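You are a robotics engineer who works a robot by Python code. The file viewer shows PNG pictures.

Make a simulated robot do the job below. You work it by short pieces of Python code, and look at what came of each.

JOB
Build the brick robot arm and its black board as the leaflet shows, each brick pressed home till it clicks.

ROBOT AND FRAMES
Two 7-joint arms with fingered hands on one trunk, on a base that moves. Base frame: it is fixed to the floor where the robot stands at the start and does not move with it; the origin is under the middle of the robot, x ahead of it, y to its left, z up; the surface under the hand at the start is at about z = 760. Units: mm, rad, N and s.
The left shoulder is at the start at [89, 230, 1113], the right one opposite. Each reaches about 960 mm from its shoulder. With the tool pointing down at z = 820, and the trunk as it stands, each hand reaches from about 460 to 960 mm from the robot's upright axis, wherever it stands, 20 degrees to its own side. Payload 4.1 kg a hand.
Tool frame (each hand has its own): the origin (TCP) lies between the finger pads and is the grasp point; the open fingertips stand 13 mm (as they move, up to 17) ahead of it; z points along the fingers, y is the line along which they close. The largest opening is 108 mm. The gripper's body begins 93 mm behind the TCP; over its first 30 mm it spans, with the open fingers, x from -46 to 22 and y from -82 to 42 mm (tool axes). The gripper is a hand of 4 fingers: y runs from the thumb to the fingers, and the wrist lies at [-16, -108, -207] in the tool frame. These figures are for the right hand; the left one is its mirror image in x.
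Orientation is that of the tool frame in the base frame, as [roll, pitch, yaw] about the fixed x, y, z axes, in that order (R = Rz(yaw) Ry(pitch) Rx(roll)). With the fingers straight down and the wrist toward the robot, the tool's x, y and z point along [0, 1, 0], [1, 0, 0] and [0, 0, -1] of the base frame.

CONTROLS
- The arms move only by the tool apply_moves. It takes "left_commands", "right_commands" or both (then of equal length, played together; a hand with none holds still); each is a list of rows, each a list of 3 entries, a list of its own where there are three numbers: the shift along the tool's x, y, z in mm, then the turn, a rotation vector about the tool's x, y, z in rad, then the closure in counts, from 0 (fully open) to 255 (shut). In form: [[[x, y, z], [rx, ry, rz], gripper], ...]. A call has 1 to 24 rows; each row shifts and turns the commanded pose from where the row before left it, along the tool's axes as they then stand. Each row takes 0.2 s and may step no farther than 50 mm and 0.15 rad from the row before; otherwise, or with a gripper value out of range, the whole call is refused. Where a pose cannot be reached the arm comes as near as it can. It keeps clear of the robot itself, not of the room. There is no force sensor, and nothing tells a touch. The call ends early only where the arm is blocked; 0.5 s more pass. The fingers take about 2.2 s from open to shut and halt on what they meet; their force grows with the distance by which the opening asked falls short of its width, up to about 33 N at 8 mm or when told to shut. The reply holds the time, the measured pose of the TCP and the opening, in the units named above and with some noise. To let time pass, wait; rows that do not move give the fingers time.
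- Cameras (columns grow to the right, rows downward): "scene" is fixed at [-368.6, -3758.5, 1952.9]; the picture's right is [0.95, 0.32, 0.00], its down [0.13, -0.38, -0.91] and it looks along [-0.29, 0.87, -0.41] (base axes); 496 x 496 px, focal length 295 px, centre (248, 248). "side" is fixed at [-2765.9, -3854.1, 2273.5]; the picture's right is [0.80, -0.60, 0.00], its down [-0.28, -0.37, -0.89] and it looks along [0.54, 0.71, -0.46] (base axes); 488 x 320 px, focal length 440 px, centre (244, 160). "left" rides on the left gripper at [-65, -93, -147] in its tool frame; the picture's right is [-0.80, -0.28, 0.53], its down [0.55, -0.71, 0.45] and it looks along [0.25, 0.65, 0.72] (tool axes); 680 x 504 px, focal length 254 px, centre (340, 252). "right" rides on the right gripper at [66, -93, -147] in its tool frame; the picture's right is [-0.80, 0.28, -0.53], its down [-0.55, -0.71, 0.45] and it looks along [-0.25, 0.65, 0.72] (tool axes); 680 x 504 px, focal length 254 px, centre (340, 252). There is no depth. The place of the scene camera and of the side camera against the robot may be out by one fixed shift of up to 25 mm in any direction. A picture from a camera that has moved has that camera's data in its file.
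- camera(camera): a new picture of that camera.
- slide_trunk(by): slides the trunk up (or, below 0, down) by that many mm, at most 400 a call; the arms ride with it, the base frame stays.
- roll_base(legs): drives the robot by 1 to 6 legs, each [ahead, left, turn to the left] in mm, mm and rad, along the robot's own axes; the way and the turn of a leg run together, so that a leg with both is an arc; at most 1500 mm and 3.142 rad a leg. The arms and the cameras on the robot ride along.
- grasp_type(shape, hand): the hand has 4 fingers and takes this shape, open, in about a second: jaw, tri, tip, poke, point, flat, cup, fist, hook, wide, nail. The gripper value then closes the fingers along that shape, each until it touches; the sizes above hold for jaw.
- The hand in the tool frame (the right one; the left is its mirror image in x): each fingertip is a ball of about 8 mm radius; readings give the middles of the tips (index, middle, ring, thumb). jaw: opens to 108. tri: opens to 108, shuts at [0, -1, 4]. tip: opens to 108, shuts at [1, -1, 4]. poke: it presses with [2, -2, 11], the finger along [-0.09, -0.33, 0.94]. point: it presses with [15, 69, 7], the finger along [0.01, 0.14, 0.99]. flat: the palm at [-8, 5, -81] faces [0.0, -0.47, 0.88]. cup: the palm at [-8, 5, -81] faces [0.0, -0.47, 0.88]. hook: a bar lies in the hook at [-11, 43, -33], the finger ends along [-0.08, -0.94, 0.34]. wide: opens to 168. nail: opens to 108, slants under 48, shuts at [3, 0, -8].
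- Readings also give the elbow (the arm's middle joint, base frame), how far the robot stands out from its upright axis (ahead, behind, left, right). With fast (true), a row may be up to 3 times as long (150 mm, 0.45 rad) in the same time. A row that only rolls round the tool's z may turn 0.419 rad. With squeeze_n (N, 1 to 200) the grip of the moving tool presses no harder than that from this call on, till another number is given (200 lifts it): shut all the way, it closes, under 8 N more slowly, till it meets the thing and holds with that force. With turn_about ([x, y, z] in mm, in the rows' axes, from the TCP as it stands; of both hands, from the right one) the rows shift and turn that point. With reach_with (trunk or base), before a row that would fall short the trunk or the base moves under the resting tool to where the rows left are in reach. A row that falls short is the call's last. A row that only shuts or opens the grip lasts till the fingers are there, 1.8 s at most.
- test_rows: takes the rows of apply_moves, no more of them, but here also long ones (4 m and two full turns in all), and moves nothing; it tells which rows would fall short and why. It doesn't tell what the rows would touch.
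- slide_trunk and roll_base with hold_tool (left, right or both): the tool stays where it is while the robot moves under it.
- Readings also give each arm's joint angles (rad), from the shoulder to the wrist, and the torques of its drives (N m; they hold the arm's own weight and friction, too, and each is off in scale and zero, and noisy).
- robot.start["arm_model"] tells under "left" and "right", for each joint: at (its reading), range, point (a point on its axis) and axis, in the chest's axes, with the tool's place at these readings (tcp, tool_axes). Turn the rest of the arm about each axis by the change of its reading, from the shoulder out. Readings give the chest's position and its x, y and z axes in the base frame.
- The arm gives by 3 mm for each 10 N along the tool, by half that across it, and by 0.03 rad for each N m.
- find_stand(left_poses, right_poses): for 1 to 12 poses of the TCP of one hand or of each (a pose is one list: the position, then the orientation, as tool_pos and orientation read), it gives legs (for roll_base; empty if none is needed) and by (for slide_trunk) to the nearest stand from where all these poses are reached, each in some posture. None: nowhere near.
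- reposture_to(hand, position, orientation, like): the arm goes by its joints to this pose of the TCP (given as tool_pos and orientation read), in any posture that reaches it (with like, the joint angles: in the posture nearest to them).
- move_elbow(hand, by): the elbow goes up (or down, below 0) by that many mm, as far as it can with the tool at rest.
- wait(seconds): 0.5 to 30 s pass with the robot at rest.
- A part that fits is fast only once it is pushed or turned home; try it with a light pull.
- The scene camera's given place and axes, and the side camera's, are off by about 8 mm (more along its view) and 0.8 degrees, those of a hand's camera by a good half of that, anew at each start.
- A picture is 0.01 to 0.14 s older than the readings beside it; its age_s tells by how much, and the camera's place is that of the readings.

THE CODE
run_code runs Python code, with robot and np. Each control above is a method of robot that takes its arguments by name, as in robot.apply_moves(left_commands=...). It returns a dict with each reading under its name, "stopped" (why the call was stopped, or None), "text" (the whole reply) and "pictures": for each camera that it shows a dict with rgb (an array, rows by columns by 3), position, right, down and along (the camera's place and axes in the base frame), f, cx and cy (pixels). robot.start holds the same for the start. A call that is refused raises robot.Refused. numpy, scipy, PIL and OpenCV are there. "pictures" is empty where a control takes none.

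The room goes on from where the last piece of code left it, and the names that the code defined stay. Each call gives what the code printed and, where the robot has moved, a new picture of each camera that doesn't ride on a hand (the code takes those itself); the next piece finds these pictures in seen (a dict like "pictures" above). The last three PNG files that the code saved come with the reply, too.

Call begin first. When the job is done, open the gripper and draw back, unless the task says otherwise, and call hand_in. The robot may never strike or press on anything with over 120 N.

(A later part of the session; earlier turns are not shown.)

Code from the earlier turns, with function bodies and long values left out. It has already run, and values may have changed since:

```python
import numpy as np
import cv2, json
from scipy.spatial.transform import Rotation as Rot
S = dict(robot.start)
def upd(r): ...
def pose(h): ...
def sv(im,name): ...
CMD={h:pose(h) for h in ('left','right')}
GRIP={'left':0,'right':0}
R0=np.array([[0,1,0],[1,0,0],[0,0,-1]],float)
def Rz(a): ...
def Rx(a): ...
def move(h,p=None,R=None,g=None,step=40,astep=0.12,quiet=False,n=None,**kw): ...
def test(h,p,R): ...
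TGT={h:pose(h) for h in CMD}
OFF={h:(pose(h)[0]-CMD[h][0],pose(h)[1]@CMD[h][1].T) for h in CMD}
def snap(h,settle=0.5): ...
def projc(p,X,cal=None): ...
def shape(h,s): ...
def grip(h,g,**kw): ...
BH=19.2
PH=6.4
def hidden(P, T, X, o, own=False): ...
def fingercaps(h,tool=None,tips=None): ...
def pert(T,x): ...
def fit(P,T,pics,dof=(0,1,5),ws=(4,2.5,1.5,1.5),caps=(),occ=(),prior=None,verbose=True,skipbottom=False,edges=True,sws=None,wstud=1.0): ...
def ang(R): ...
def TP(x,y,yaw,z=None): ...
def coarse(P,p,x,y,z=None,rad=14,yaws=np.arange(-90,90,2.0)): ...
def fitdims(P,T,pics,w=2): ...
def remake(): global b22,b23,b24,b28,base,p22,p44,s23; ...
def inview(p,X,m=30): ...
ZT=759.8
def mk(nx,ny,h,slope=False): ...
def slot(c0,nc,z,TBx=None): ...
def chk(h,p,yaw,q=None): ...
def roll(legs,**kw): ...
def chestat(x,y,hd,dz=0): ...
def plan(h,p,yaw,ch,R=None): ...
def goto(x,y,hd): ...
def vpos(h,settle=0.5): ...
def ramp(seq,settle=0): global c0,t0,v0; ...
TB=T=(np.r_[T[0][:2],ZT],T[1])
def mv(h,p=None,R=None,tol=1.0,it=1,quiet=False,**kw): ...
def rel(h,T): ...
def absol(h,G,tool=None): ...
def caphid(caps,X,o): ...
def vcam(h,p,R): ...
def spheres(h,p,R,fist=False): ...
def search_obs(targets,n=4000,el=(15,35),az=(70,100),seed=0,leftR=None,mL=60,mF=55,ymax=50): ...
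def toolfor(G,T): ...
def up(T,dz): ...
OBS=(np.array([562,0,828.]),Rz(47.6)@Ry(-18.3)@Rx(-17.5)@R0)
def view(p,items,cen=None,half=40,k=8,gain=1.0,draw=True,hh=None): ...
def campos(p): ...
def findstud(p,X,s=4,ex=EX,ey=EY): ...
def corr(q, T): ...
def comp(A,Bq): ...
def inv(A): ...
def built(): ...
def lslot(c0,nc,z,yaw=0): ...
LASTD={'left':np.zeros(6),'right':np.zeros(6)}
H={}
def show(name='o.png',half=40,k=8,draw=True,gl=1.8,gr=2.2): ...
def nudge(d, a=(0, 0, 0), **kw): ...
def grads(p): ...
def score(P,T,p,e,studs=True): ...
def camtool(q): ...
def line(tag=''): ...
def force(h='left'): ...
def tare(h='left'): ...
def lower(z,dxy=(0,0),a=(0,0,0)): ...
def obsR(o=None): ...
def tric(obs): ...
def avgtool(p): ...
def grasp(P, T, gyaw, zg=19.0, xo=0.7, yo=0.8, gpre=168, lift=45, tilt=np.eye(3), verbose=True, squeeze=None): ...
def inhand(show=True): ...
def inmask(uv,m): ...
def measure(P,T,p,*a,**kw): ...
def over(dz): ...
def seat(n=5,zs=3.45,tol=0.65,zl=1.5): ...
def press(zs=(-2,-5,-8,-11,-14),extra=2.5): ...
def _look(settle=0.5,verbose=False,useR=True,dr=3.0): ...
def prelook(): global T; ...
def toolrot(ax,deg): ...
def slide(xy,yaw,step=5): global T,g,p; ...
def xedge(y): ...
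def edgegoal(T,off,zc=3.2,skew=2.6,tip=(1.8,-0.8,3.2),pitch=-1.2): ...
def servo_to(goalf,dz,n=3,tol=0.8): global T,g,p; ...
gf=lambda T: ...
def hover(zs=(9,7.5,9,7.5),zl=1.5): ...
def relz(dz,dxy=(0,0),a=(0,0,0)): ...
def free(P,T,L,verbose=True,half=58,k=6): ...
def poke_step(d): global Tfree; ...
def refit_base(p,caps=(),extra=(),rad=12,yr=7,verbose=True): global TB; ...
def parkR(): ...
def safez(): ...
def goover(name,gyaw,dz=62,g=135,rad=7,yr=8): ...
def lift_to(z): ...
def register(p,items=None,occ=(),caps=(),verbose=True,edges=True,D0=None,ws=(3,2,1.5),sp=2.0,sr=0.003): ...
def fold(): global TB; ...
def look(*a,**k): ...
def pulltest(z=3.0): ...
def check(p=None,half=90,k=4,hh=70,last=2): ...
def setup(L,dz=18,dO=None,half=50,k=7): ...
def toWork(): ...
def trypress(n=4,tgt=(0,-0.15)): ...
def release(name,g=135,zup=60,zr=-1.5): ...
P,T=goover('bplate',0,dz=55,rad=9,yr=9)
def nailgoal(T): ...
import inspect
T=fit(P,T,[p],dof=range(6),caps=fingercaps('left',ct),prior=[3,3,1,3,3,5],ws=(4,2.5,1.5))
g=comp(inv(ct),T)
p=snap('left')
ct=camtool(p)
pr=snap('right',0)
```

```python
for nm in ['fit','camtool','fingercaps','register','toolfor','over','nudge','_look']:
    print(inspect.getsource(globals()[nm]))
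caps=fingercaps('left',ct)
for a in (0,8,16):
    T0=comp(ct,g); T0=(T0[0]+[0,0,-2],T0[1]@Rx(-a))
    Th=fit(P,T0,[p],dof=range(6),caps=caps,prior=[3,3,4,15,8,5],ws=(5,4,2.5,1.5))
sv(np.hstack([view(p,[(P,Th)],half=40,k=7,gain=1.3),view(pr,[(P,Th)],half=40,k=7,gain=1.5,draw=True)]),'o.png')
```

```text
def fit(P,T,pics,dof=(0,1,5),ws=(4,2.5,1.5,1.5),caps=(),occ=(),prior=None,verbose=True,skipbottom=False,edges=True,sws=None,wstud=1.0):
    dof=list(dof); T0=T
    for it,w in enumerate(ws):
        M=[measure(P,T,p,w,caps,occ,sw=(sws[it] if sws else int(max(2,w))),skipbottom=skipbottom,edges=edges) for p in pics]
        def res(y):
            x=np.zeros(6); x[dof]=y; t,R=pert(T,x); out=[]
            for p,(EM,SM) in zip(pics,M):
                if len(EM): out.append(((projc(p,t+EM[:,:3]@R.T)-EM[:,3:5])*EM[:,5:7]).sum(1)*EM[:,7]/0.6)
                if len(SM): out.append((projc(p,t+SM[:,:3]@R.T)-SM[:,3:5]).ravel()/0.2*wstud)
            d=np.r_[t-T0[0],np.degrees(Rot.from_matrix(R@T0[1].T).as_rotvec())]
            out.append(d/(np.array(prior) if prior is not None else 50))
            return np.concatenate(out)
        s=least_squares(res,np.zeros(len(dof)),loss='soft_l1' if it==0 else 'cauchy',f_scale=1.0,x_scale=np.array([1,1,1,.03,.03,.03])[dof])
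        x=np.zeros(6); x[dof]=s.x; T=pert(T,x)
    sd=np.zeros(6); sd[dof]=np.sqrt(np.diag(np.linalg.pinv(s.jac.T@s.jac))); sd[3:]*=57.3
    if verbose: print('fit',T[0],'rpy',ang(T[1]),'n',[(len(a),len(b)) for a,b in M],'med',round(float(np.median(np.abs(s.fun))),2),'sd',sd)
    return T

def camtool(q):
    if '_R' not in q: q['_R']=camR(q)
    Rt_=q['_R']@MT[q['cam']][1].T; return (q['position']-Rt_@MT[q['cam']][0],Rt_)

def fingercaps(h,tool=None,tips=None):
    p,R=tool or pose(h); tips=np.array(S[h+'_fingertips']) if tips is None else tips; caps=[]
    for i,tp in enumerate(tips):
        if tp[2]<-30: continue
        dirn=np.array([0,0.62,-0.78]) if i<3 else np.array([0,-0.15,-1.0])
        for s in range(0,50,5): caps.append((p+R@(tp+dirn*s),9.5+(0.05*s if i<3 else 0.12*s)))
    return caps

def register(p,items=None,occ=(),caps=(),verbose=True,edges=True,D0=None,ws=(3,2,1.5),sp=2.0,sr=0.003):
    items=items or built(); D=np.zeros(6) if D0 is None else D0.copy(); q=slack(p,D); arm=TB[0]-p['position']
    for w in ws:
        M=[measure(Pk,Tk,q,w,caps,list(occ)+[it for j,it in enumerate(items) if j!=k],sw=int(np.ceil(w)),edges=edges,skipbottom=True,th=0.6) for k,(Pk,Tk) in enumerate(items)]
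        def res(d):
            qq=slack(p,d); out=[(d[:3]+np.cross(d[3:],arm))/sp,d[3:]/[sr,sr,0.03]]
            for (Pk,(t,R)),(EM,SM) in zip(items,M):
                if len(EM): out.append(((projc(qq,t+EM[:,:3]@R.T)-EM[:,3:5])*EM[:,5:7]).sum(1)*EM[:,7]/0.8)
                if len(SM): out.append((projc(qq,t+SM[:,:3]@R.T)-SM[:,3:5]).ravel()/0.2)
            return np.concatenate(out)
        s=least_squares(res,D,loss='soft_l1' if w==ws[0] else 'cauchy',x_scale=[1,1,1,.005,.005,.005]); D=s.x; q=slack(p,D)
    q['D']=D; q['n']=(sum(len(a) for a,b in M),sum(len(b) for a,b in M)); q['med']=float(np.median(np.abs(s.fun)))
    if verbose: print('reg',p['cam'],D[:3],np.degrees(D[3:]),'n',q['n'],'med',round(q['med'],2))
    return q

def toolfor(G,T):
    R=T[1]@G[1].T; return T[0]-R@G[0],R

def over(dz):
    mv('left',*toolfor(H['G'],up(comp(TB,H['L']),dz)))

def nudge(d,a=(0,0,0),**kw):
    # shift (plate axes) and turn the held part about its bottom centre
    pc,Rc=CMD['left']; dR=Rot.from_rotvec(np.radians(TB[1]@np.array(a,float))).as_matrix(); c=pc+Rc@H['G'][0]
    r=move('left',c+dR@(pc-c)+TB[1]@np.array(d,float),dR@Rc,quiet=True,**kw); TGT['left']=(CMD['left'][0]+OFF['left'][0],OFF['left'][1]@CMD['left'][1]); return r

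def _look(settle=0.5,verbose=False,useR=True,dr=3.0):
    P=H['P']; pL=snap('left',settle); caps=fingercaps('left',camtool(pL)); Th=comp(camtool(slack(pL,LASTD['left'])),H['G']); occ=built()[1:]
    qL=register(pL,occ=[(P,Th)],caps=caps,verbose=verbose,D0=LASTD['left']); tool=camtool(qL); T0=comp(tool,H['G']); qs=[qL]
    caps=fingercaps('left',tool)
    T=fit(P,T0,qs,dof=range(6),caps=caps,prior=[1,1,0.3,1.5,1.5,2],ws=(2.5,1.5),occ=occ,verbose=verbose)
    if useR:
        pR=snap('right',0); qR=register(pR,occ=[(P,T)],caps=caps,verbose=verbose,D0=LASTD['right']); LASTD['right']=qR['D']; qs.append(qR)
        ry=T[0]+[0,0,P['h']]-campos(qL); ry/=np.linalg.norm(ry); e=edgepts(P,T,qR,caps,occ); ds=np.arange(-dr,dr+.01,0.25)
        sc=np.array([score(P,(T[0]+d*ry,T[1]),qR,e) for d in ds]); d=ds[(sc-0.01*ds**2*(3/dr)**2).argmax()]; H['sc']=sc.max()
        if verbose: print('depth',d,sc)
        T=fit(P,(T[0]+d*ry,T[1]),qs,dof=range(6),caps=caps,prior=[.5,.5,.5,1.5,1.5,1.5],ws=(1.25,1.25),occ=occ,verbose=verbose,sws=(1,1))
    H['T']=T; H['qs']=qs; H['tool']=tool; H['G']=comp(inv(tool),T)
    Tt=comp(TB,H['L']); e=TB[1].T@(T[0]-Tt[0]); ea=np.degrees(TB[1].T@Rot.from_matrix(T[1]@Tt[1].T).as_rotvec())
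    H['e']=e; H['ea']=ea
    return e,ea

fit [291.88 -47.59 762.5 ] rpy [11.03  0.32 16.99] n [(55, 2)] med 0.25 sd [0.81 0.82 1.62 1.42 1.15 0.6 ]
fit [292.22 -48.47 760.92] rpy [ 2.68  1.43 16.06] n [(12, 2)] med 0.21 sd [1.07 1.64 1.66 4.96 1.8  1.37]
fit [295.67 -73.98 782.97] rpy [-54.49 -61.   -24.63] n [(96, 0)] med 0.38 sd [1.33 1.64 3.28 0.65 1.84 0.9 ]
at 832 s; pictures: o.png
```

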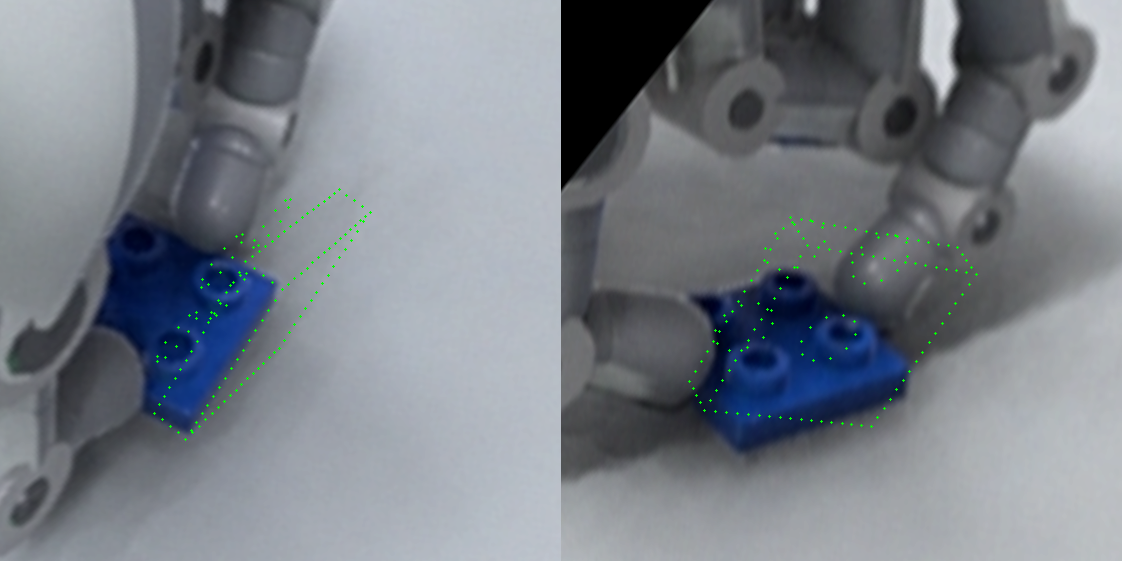

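```python
Th=fit(P,(comp(ct,g)[0]+[0,0,-2],comp(ct,g)[1]),[p],dof=range(6),caps=caps,prior=[3,3,4,15,8,5],ws=(5,4,2.5,1.5)); g1=comp(inv(ct),Th); print(g1[0])
move('left',CMD['left'][0]+[0,0,6],step=6,quiet=True)
ims=[]
for i in range(3):
    p=snap('left',0.5 if i==0 else 3.0); ct=camtool(p); pr=snap('right',0)
    Th=fit(P,comp(ct,g1),[p],dof=range(6),caps=fingercaps('left',ct),prior=[3,3,4,15,8,5],ws=(4,2.5,1.5)); g1=comp(inv(ct),Th)
    print('gap',S['left_finger_gap'],np.array(S['left_fingertips'])[[0,3]].ravel(),g1[0],ct[0][2]-ZT)
    ims.append(np.vstack([view(p,[(P,Th)],cen=T[0]+[0,0,8],half=35,k=6,gain=1.4,draw=True),view(pr,[(P,Th)],cen=T[0]+[0,0,8],half=35,k=6,gain=1.6,draw=False)]))
sv(np.hstack(ims),'o.png')
```

```text
fit [291.88 -47.59 762.5 ] rpy [11.03  0.32 16.99] n [(55, 2)] med 0.25 sd [0.81 0.82 1.62 1.42 1.15 0.6 ]
[1.24 1.06 4.57]
fit [292.48 -47.28 768.56] rpy [14.11  0.48 15.37] n [(52, 2)] med 0.51 sd [0.83 0.83 1.73 1.76 1.18 0.78]
gap 25.8 [ -1.9  20.1  -8.3   0.  -21.7  -8.4] [1.66 1.35 3.65] 12.380392072130235
fit [292.71 -47.62 766.53] rpy [ 8.48  1.37 16.3 ] n [(10, 2)] med 0.28 sd [0.98 1.85 1.57 6.34 1.46 1.18]
gap 25.8 [ -1.9  20.1  -8.3   0.  -21.7  -8.4] [1.35 1.46 5.67] 12.368660729194062
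fit [292.85 -47.07 766.73] rpy [11.34  0.95 16.16] n [(43, 2)] med 0.25 sd [0.8  0.81 1.71 1.71 1.35 0.74]
gap 25.8 [ -1.9  20.1  -8.3   0.  -21.7  -8.4] [1.83 1.79 5.49] 12.368660729194062
at 839 s; pictures: scene, side, o.png
```

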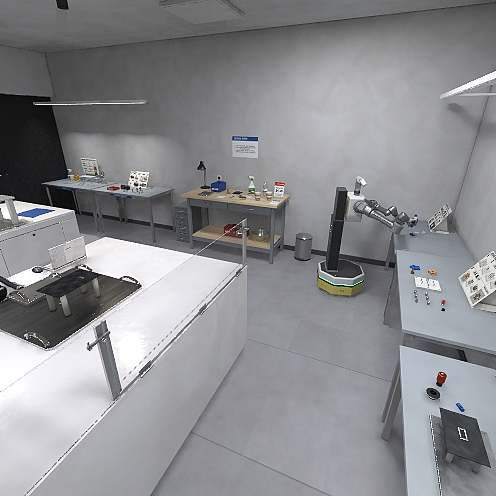

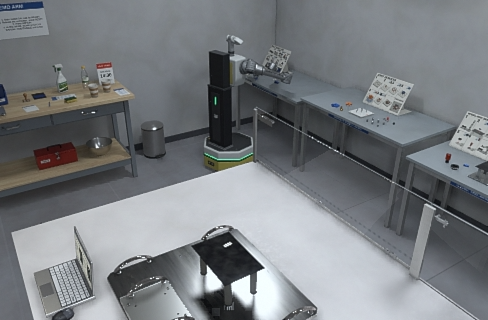

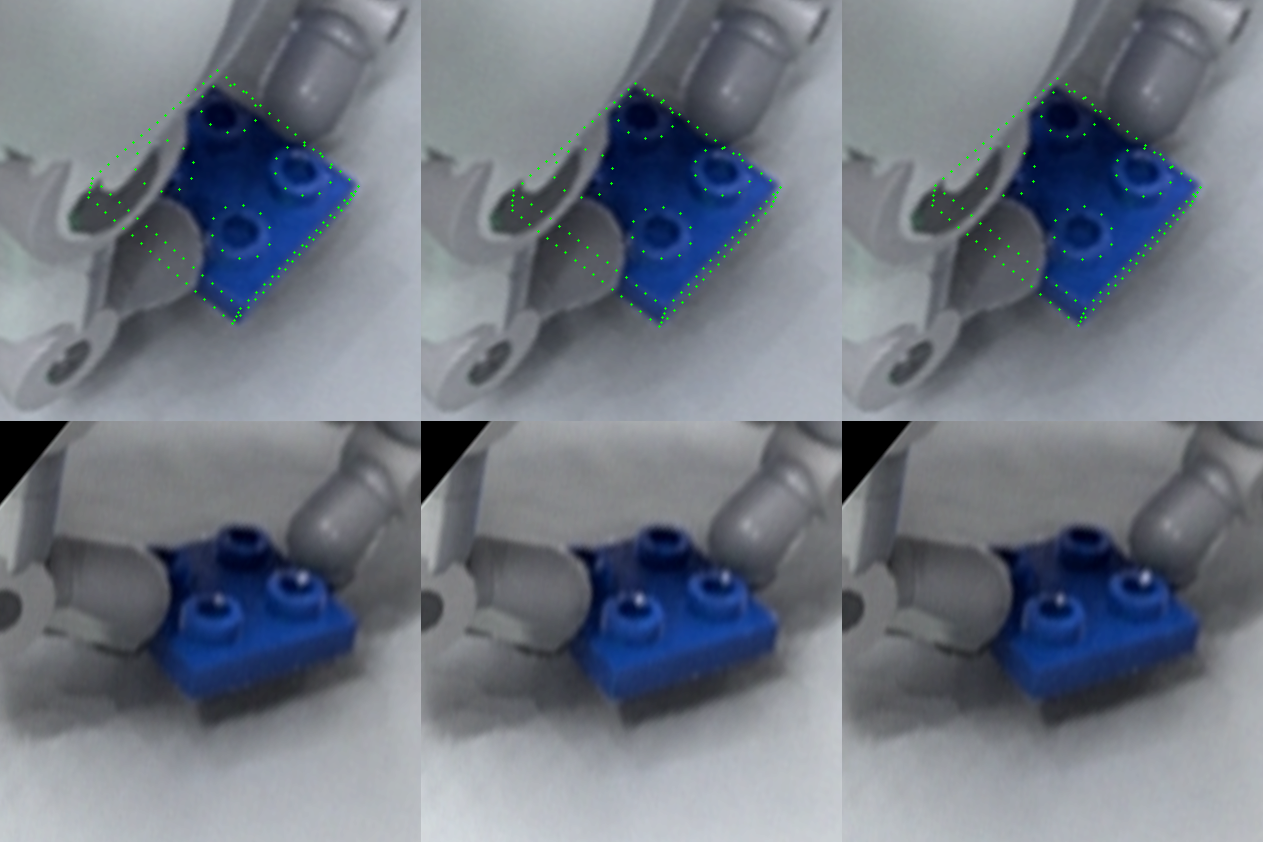

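```python
p0=p
c=CMD['left'][0].copy()
move('left',c+[0,0,4],quiet=True); c=CMD['left'][0].copy()
move('left',c+[40,0,0],step=40,quiet=True); move('left',c+[40,40,0],step=40,quiet=True); move('left',c+[20,20,0],step=40,quiet=True)
TGT['left']=(CMD['left'][0]+OFF['left'][0],OFF['left'][1]@CMD['left'][1])
p=snap('left'); ct=camtool(p)
Th=fit(P,comp(ct,g1),[p],dof=range(6),caps=fingercaps('left',ct),prior=[3,3,4,15,8,5],ws=(4,2.5,1.5)); g1=comp(inv(ct),Th); print(g1[0],S['left_finger_gap'])
u=projc(p,Th[0][None])[0].astype(int)
cr=lambda q: cv2.resize(q['rgb'][u[1]-45:u[1]+45,u[0]-45:u[0]+45],None,fx=6,fy=6,interpolation=cv2.INTER_CUBIC)
sv(np.hstack([cr(p0),cr(p)]),'o.png')
```

```text
fit [310.29 -27.57 771.11] rpy [11.57 -0.05 16.37] n [(39, 2)] med 0.22 sd [0.72 0.7  1.49 1.94 1.15 0.62]
[1.97 1.93 5.89] 25.8
at 842 s; pictures: scene, side, o.png
```

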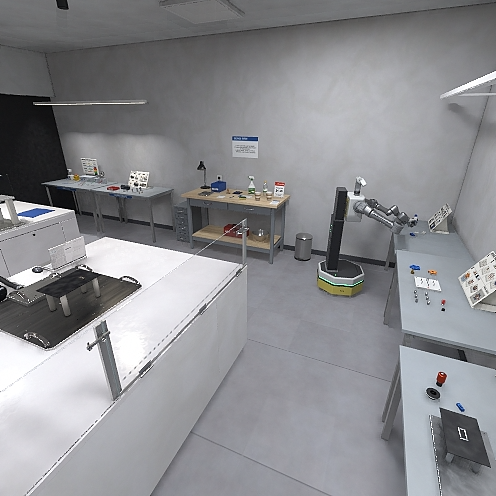

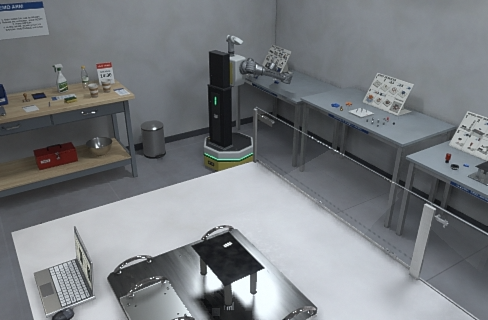

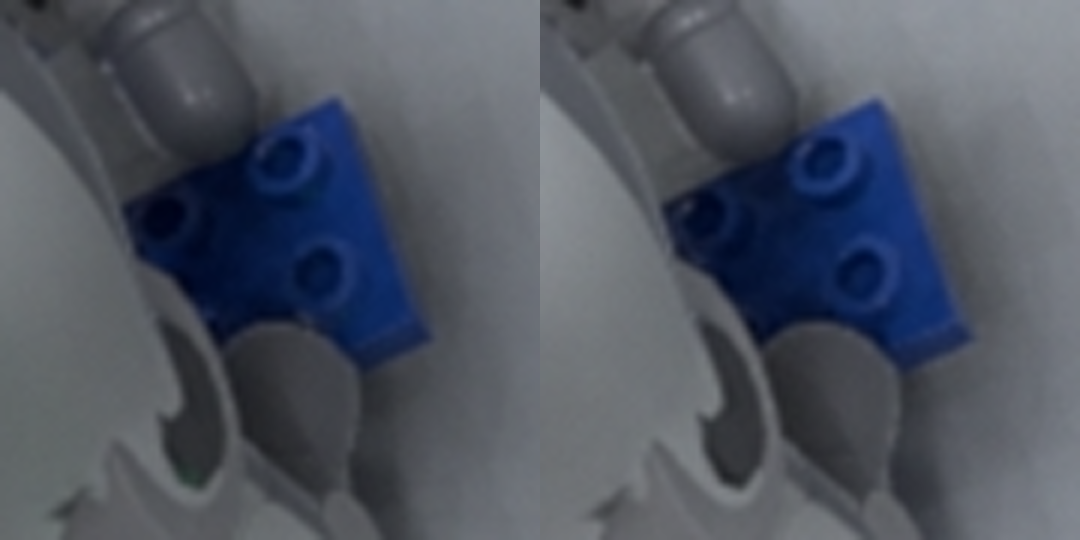

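```python
H.clear(); H.update(P=P,G=g1)
mv('right',[385,-300,930],quiet=True); mv('right',[345,-530,940],Rz(25)@R0)
print(safez())
mv('left',[320,-60,830],quiet=True,step=20)
mv('left',[320,-90,safez()+20],Rz(-12)@R0,step=20); print(S['left_finger_gap'])
goto(-110,-278,12); print(S['left_finger_gap'],S['robot x, y, heading'])
mv('left',[TB[0][0]-5,285,safez()+25],Rz(-10)@R0,quiet=True,step=25)
p=snap('left'); refit_base(p,caps=fingercaps('left')+[(comp(camtool(p),H['G'])[0]+[0,0,10],H['P']['b']*1.5)],rad=7,yr=4)
inhand(False)
sv(view(p,[(P,comp(camtool(p),H['G']))]+built()[::-1],cen=TB[0]+[0,20,60],half=130,k=3,gain=1.3),'o.png')
```

```text
right at [ 343.9 -529.5  935.6] e [-1.1  0.5 -4.4] [-0.01  0.03  0.16] gap 0.4 el [42.1, -867.1, 1122.0] t 845.8
914.4
left at [320.6 -89.9 934.9] e [0.6 0.1 0.5] [ 0.05 -0.05  0.04] gap 25.8 el [-0.8, 200.2, 1057.3] t 849.3
25.8
base [-118.2, -280.1, 0.206] [494.9, -15.1, 935.0] [534.5, -453.8, 935.2] 851.9
25.8 [-118.2, -280.1, 0.206]
plate coarse [  0.77 500.42 205.53 -11.09] studs 26 -> [499.69 205.99 761.12] [  0.12   0.19 -10.96] n (579, 24) med 0.32
fit [494.75 284.43 932.71] rpy [ 16.49   0.46 -11.02] n [(55, 2)] med 0.35 sd [0.43 0.16 0.49 1.   1.4  0.58]
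G [2.43 1.94 5.95] [16.41  0.53 -1.26] gap 25.8 [[-1.9, 20.1, -8.3], [9.4, -3.5, -60.3], [26.9, -5.9, -70.6], [0.0, -21.7, -8.4]]
at 856 s; pictures: scene, side, o.png
```

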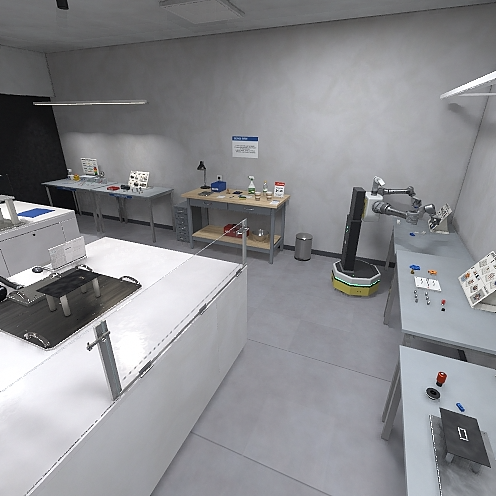

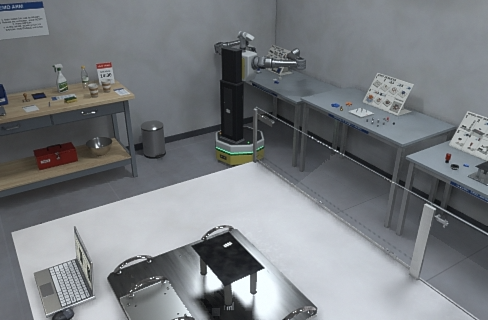

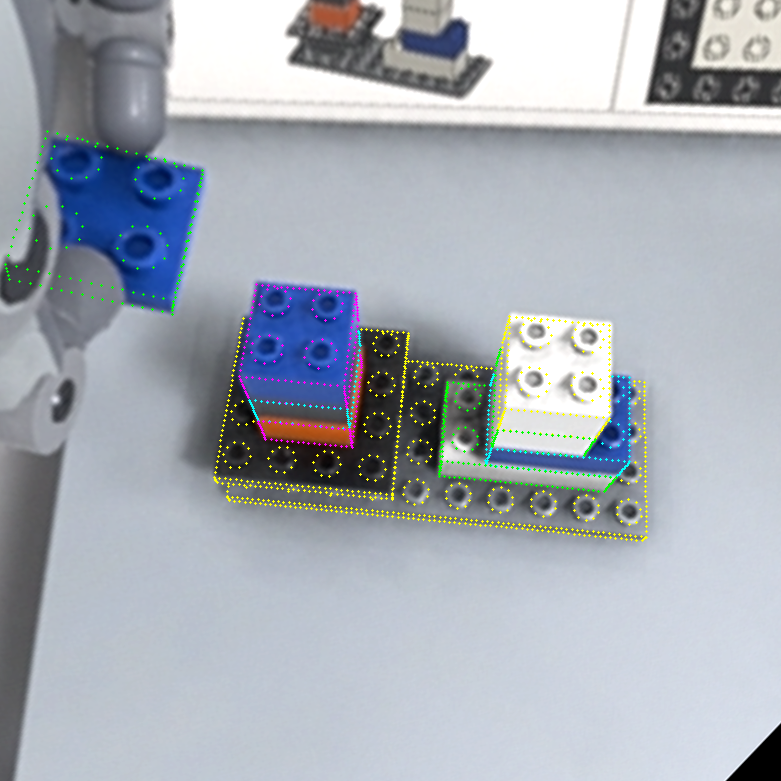

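```python
L=lslot(6,2,PH+4*BH,0)
print(OBS[0],test('left',*toolfor(H['G'],up(comp(TB,L),3))))
setup(L,dz=20,dO=[-8,0,L[0][2]-8])
print(S['left_elbow'])
```

```text
every row is in reach
left fingertips at the last pose, as now bent (base frame): [[511.0, 170.0, 860.0], [492.0, 200.0, 907.0], [492.0, 220.0, 911.0], [471.0, 180.0, 860.0]]
[562.   0. 828.] {'stopped': None, 'text': 'every row is in reach\nleft fingertips at the last pose, as now bent (base frame): [[511.0, 170.0, 860.0], [492.0, 200.0, 907.0], [492.0, 220.0, 911.0], [471.0, 180.0, 860.0]]', 'every row is in reach': '', 'left fingertips at the last pose, as now bent (base frame)': [[511.0, 170.0, 860.0], [492.0, 200.0, 907.0], [492.0, 220.0, 911.0], [471.0, 180.0, 860.0]], 'pictures': {}}
right at [552.1  -1.3 902.7] e [-1.9 -1.3 -0.5] [-0.27 -0.   -0.1 ] gap 0.4 el [388.2, -432.3, 1019.5] t 861.5
left at [489.  174.3 868.3] e [-2.57  0.04 -1.09] [-0.34 -0.15  0.04] gap 7.2 el [53.1, 324.0, 1034.3] t 863.0
reg right [ 0.51 -1.75 -2.08] [ 0.16 -0.17  0.27] n (606, 14) med 0.29
reg left [-1.09 -0.62 -0.88] [-0.11 -0.19  0.18] n (468, 14) med 0.32
fit [491.62 174.07 861.73] rpy [ -0.03   0.16 -11.84] n [(16, 0)] med 0.4 sd [0.5  1.02 0.3  1.59 1.65 1.49]
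reg right [ 0.62 -1.76 -2.14] [ 0.17 -0.16  0.28] n (601, 14) med 0.27
depth 1.75 [0.29 0.28 0.24 0.21 0.18 0.15 0.13 0.13 0.13 0.13 0.13 0.14 0.16 0.18 0.21 0.23 0.26 0.28 0.3  0.31 0.32 0.32 0.32 0.33 0.33]
fit [492.98 173.74 859.66] rpy [  0.08   0.38 -11.67] n [(15, 0), (44, 0)] med 0.56 sd [0.63 1.05 0.84 1.38 1.13 1.06]
 e [ 0.45 -0.94 16.8 ] ang [ 1.43 -2.98 -8.53] aim None G [2.89 5.29 7.85] sc 0.32 gap 0.3 t 865.1
[53.1, 324.0, 1034.3]
at 865 s; pictures: scene, side, o.png
```

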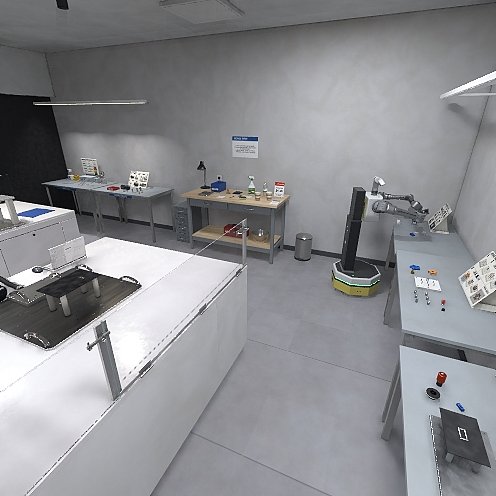

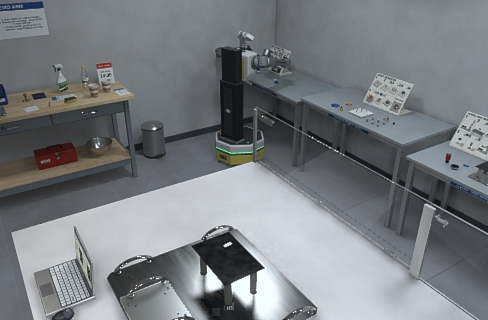

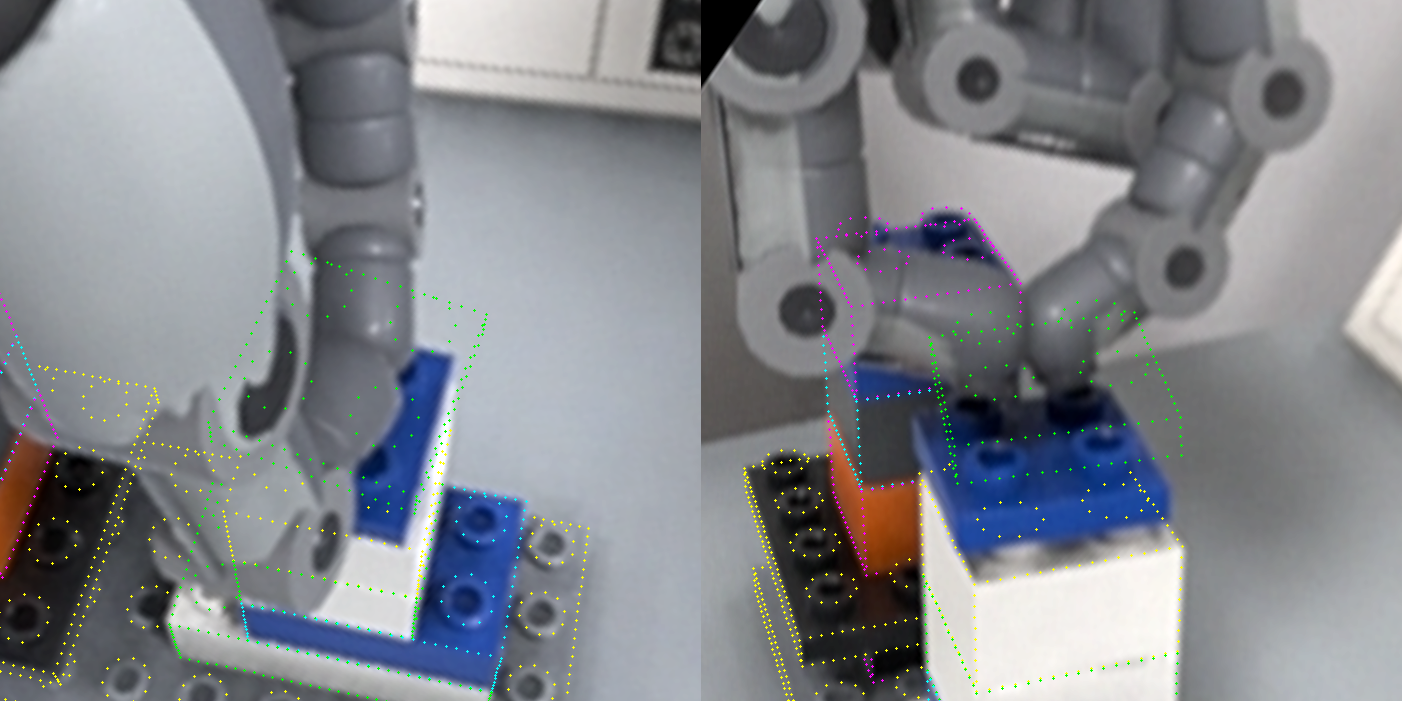

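```python
mv('left',TGT['left'][0]+[0,0,35],step=12,quiet=True)
shape('left','tri'); grip('left',135,squeeze_n=200)
Tt=comp(TB,L)
mv('left',Tt[0]+[0,8,50],Rz(ang(TB[1])[2])@R0,step=15)
pL=snap('left'); caps=fingercaps('left',camtool(pL))
T0=(Tt[0]+TB[1]@[-1,2,4.5],Tt[1])
qL=register(pL,occ=[(P,T0)],caps=caps); qR=register(snap('right',0),occ=[(P,T0)],caps=caps,D0=LASTD['right'])
T1=fit(P,T0,[qL,qR],dof=(0,1,5),caps=caps,ws=(4,3,2))
Tfree=free(P,T1,L); show(half=40,k=8,gl=1.2,gr=1.5)
```

```text
left at [495.7 182.2 892.5] e [ 1.98 -0.87 -0.5 ] [-0.14 -0.42 -0.13] gap 51.4 el [64.8, 321.4, 1051.6] t 870.1
reg left [-1.57 -1.55 -2.68] [ 0.5  -0.42  0.22] n (490, 15) med 0.31
reg right [ 0.18 -1.52 -2.2 ] [ 0.26 -0.16  0.16] n (665, 18) med 0.3
fit [492.26 175.78 847.5 ] rpy [  0.     0.   -14.07] n [(103, 4), (98, 4)] med 0.68 sd [0.05 0.1  0.   0.   0.   0.32]
free part e [-1.    1.16  3.32] ang [-0.99  0.29 -3.04] tool in part [ 0.74  4.9  46.94] F [-1.83 -4.94 -1.59]
at 871 s; pictures: scene, side, o.png
```

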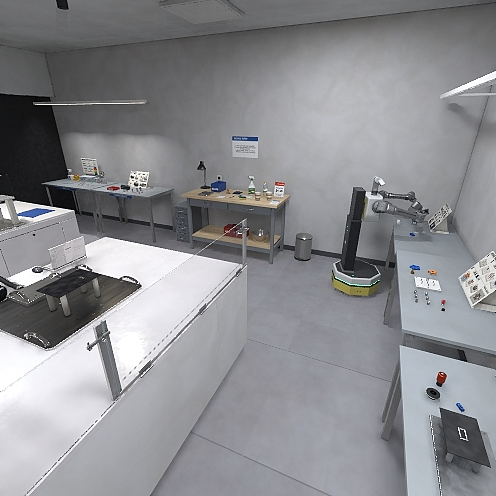

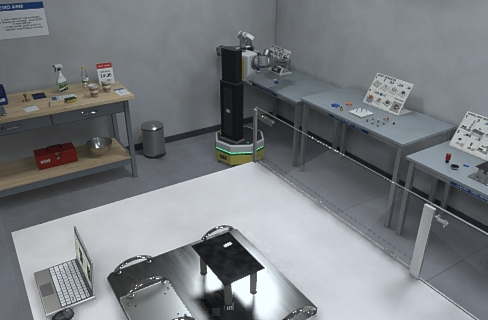

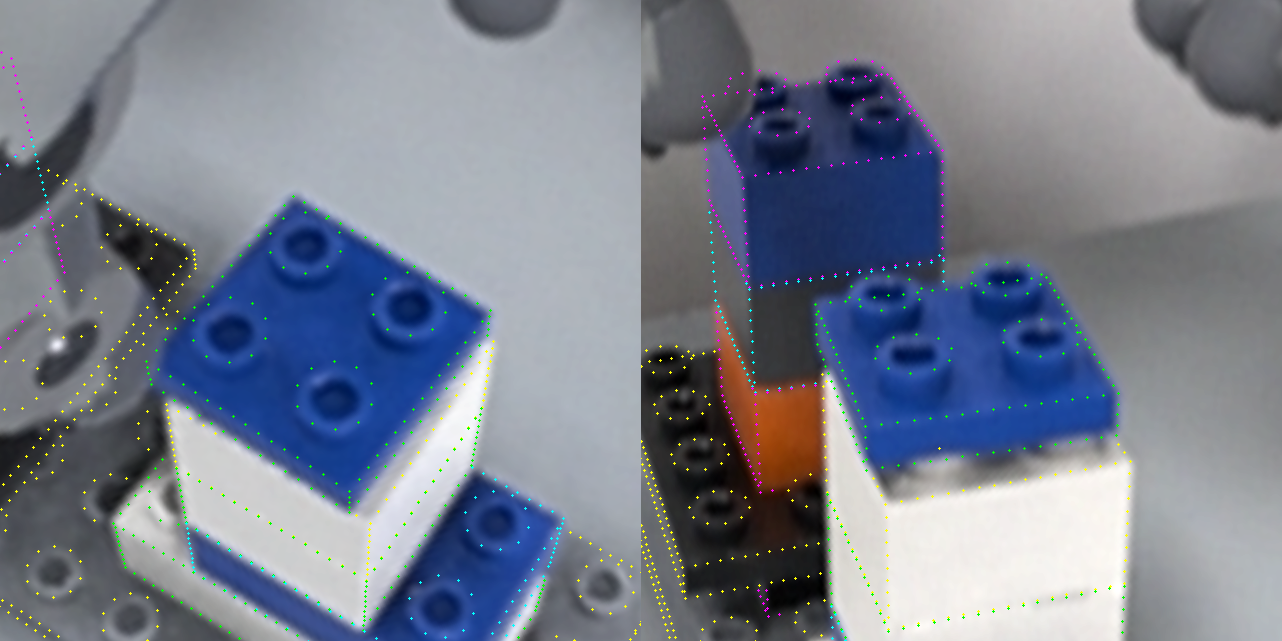

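```python
def toolin(goal,gyaw=0,n=3,k=0.8,tol=0.7,step=8):
    global Tfree
    for i in range(n):
        tl=H['tool']; e=Tfree[1].T@(tl[0]-Tfree[0])-np.array(goal); Rg=Rz(ang(Tfree[1])[2]+gyaw)@R0; ea=Rot.from_matrix(tl[1]@Rg.T).as_rotvec()
        if np.abs(e).max()<tol and np.linalg.norm(ea)<0.012: break
        d=-Tfree[1]@e*(1.0 if np.linalg.norm(e)>5 else k)
        if np.linalg.norm(d)<1.1: d*=1.1/np.linalg.norm(d)
        move('left',CMD['left'][0]+d,Rot.from_rotvec(-k*ea).as_matrix()@CMD['left'][1],quiet=True,step=step)
        Tfree=free(P,Tfree,H['L'])
    TGT['left']=(CMD['left'][0]+OFF['left'][0],OFF['left'][1]@CMD['left'][1])
    print('tool ang',np.degrees(Rot.from_matrix(H['tool'][1]@(Rz(ang(Tfree[1])[2]+gyaw)@R0).T).as_rotvec()))
toolin([-0.8,-0.7,24],n=1); toolin([-0.8,-0.7,8.0],n=4)
print(S['left_fingertips']); show(half=45,k=7,gl=1.2,gr=1.5)
```

```text
free part e [-0.97  1.09  3.41] ang [-1.81  0.02 -3.32] tool in part [-2.12 -0.52 24.33] F [ 0.57 -5.15 -2.95]
tool ang [ 0.04 -0.11  1.21]
free part e [-0.97  1.08  3.47] ang [-1.76 -0.1  -3.3 ] tool in part [-0.21  1.02  8.16] F [ 1.96 -4.85 -3.94]
free part e [-0.92  1.07  3.31] ang [-2.33 -0.45 -3.64] tool in part [-0.48 -0.64  8.12] F [ 0.21 -4.52 -2.56]
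tool ang [-0.06  0.04  0.19]
[[-9.4, 33.2, 3.7], [9.2, 33.5, 3.1], [26.7, -8.0, -58.8], [3.6, -32.9, 2.9]]
at 875 s; pictures: scene, side, o.png
```

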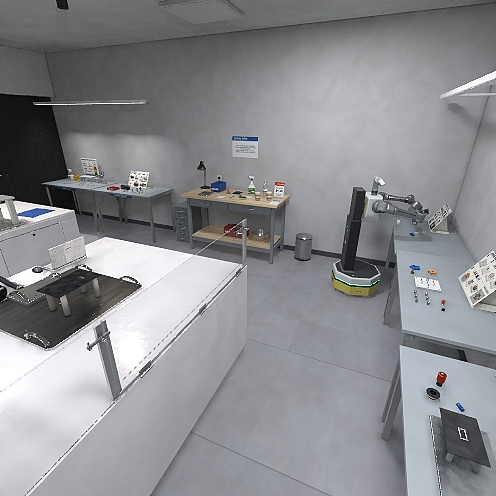

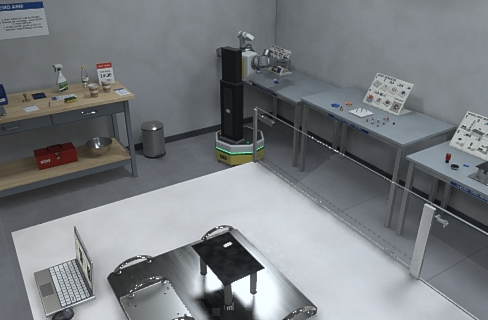

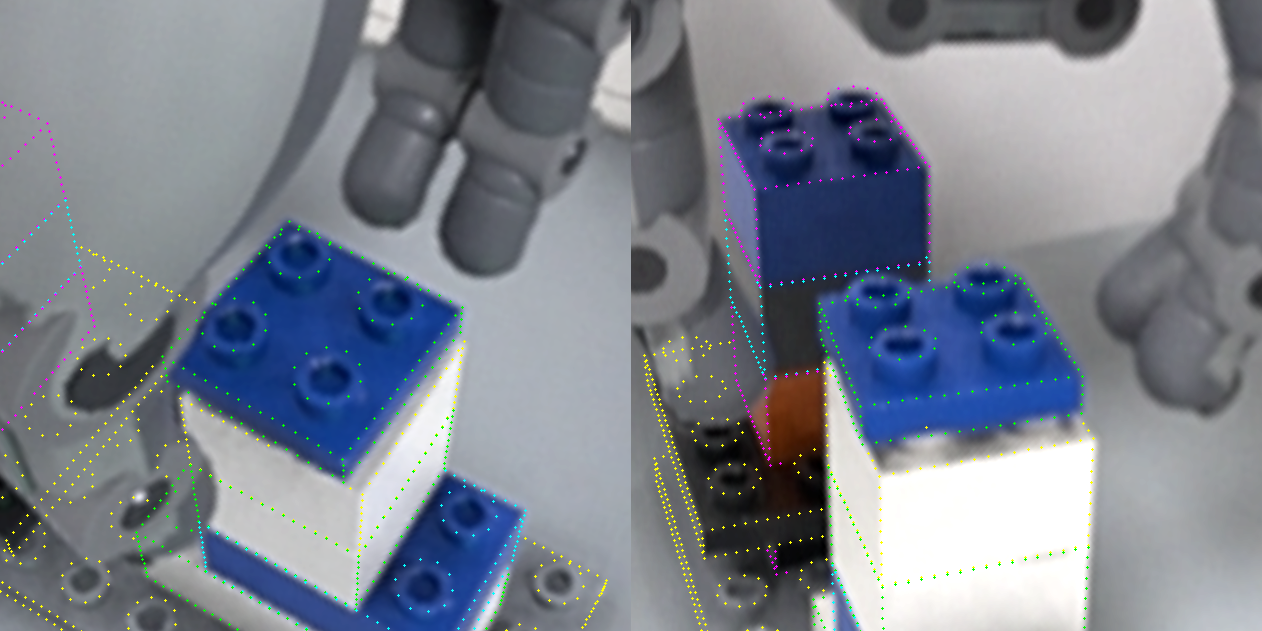

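```python
poke_step([0,0,-1.15])
grip('left',165); Tfree=free(P,Tfree,H['L']); print(S['left_finger_gap'],S['left_fingertips'])
grip('left',255,squeeze_n=12); upd(robot.wait(seconds=0.5)); Tfree=free(P,Tfree,H['L']); print(S['left_finger_gap'],S['left_fingertips'])
show(half=45,k=7,gl=1.2,gr=1.5)
```

```text
free part e [-0.97  1.03  3.4 ] ang [-2.21 -0.33 -3.59] tool in part [-0.39 -1.11  7.51] F [ 0.83 -4.03 -2.34]
    tip [-9.4, 33.2, 3.7]
free part e [-0.19 -0.21  2.46] ang [-1.72 -6.33 -3.42] tool in part [-0.34 -0.07  8.18] F [ 0.52 -4.57 -2.54]
36.4 [[-8.6, 27.2, 5.3], [9.0, 26.9, 3.8], [27.5, -7.1, -60.2], [2.6, -27.7, 3.1]]
free part e [-0.1  -0.05  3.81] ang [-0.52  2.57 -1.01] tool in part [0.14 0.29 7.02] F [ 0.9  -4.37 -2.48]
25.8 [[-10.0, 20.2, 4.1], [10.1, 19.6, 4.2], [27.5, -4.7, -71.6], [0.7, -22.1, 3.1]]
at 880 s; pictures: scene, side, o.png
```

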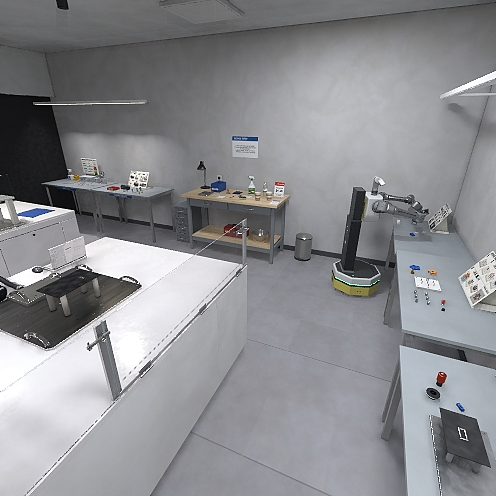

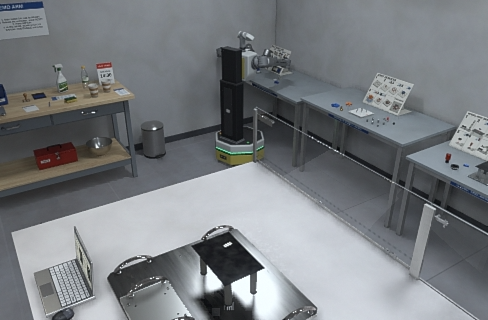

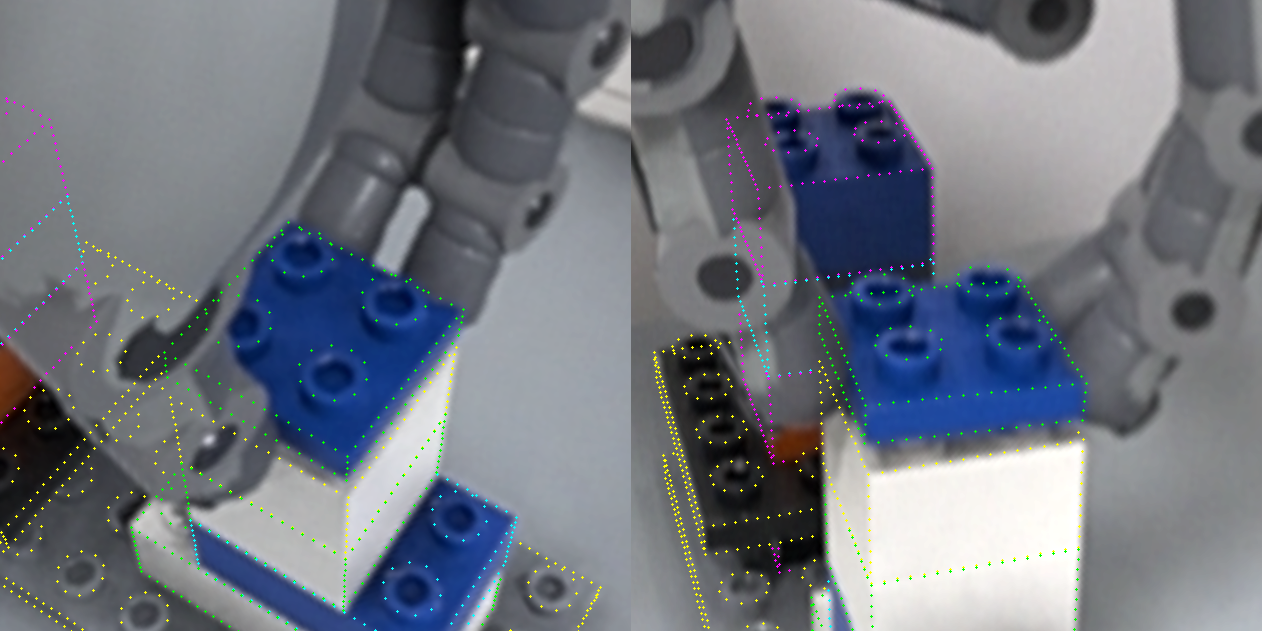

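```python
H['P']=P; H['G']=comp(inv(H['tool']),Tfree); H['folded']=False; LASTD['left']=np.zeros(6)
look(); H['aim']=H['e'].copy(); line(); tare()
lower(1.5,(0,0),[0,-0.3*H['ea'][1],-0.5*H['ea'][2]])
lower(-1.5)
show(half=45,k=7,gl=1.2,gr=1.5)
```

```text
e [-0.19 -0.33  3.82] ang [-1.26  3.11 -1.44] aim [-0.19 -0.33  3.82] G [-0.54 -0.47  6.9 ] sc 1.23 gap 25.4 t 880.8
 e [ 0.01 -0.65  2.93] ang [-1.48  1.15 -0.49] aim [-0.19 -0.33  1.5 ] G [-0.67 -0.33  6.17] sc 1.24 gap 25.5 t 882.0
     F [-1.48  0.64  4.42]
 e [ 0.06 -0.73  2.62] ang [-2.11  0.8  -0.5 ] aim [-0.19 -0.33 -1.5 ] G [-0.81 -0.55  5.47] sc 1.3 gap 26.0 t 883.2
     F [-1.62  0.49  7.23]
at 883 s; pictures: scene, side, o.png
```

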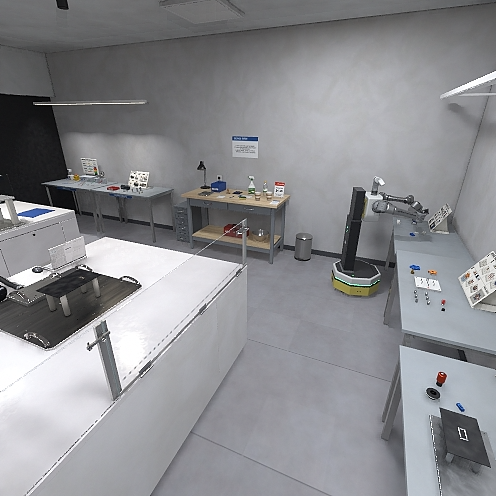

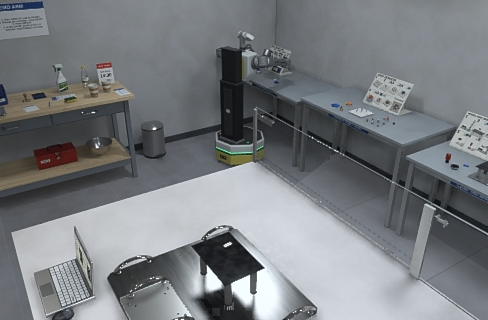

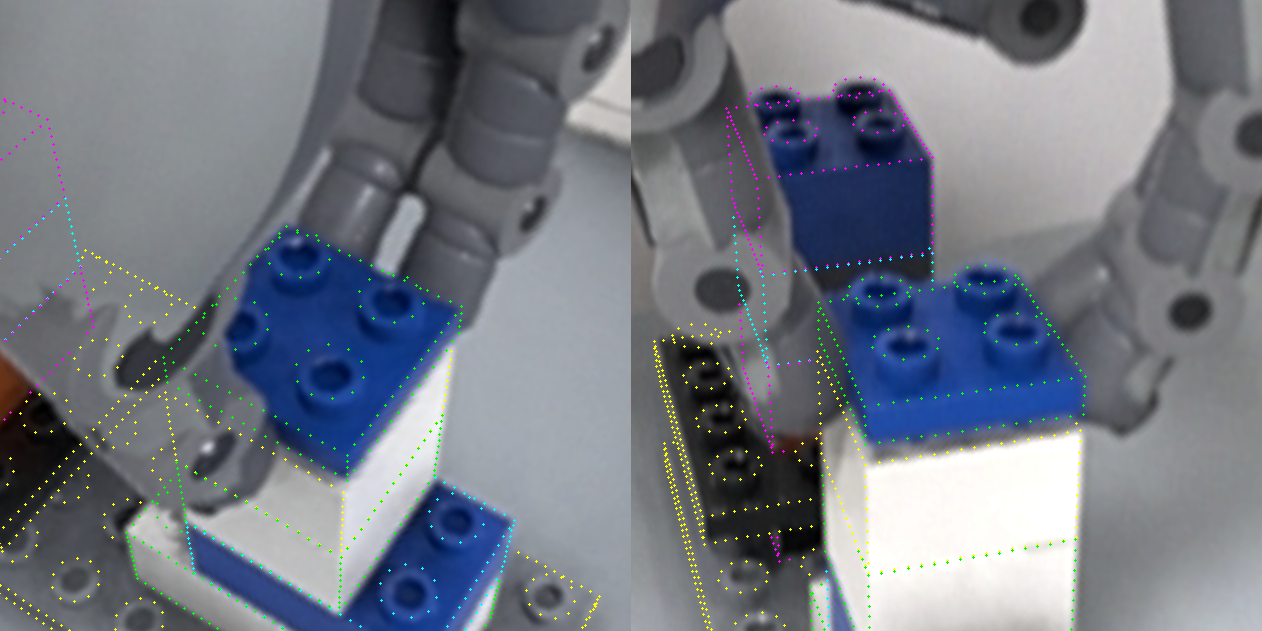

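```python
lower(2.2); fold(); H['folded']=True; Tfree=H['T']
grip('left',135,squeeze_n=200); upd(robot.wait(seconds=0.5))
move('left',CMD['left'][0]+[0,0,40],step=10,quiet=True); TGT['left']=(CMD['left'][0]+OFF['left'][0],OFF['left'][1]@CMD['left'][1])
Tfree=free(P,Tfree,H['L'])
shape('left','poke'); print(GRIP,S['left_fingertips'])
Tfree=free(P,Tfree,H['L']); show(half=50,k=6,gl=1.2,gr=1.5)
```

```text
e [ 0.1  -0.05  2.4 ] ang [-1.18  1.55  0.04] aim [-0.19 -0.33  2.2 ] G [-0.32 -0.32  6.9 ] sc 1.23 gap 25.5 t 884.5
     F [-0.12  0.18  2.37]
free part e [ 0.05 -0.38  2.56] ang [-0.72  1.12 -0.46] tool in part [-1.42 -2.02 45.93] F [-4.75 -0.18  2.27]
{'left': 0, 'right': 0} [[-2.8, 3.0, 3.3], [10.1, -4.7, -44.7], [27.2, -7.3, -54.9], [-6.8, 0.7, -41.6]]
free part e [ 0.19 -0.03  2.35] ang [-0.36  0.82 -0.48] tool in part [-1.39 -1.59 46.21] F [-3.8   0.5   1.26]
at 891 s; pictures: scene, side, o.png
```

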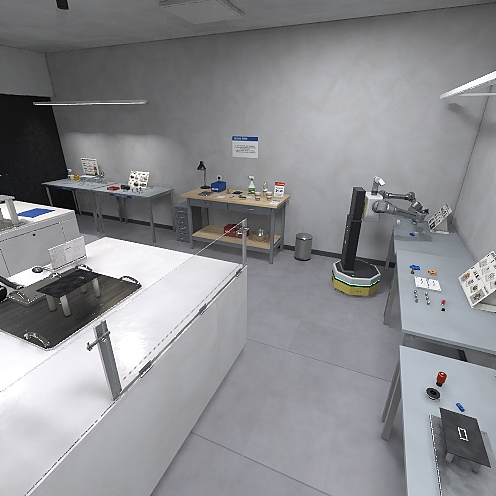

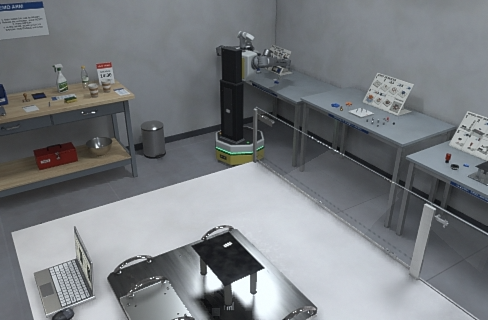

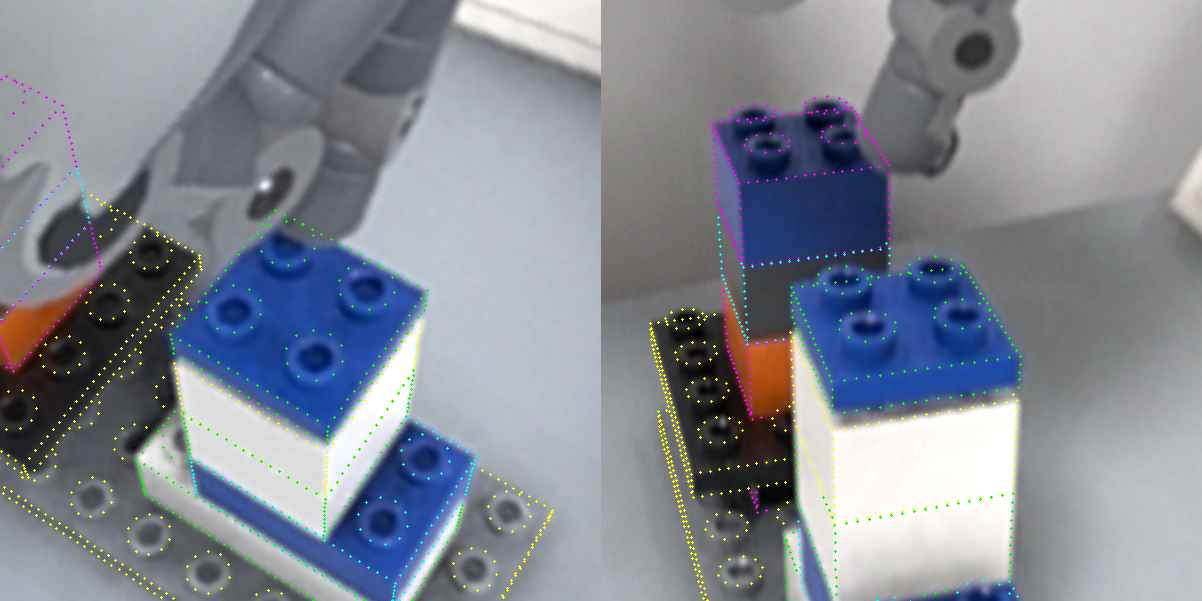

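```python
grip('left',255); upd(robot.wait(seconds=0.5)); print(S['left_fingertips']); Tfree=free(P,Tfree,H['L'])
tip=np.array(S['left_fingertips'][0])
toolin([-tip[1]-0.8,-tip[0],23],n=3); print(S['left_fingertips']); tare(); show(half=50,k=6,gl=1.2,gr=1.5)
```

```text
[[-2.8, -0.1, 2.8], [10.0, -4.4, -50.2], [26.4, -7.7, -60.0], [-6.3, -3.6, -44.6]]
free part e [ 0.05 -0.53  2.6 ] ang [-0.79  0.73 -0.65] tool in part [-1.14 -2.02 45.62] F [-2.53 -0.55  1.64]
free part e [ 0.02 -0.16  2.8 ] ang [-0.14  1.33 -0.34] tool in part [-0.28  4.15 21.34] F [-0.08 -0.34 -0.04]
free part e [-0.03 -0.54  2.82] ang [-1.    1.12 -0.58] tool in part [-1.08  3.32 22.85] F [-2.89  0.11  1.44]
tool ang [ 0.35  0.28 -0.03]
[[-2.8, -0.1, 2.8], [10.0, -4.4, -50.2], [26.4, -7.7, -60.0], [-6.3, -3.6, -44.6]]
at 895 s; pictures: scene, side, o.png
```

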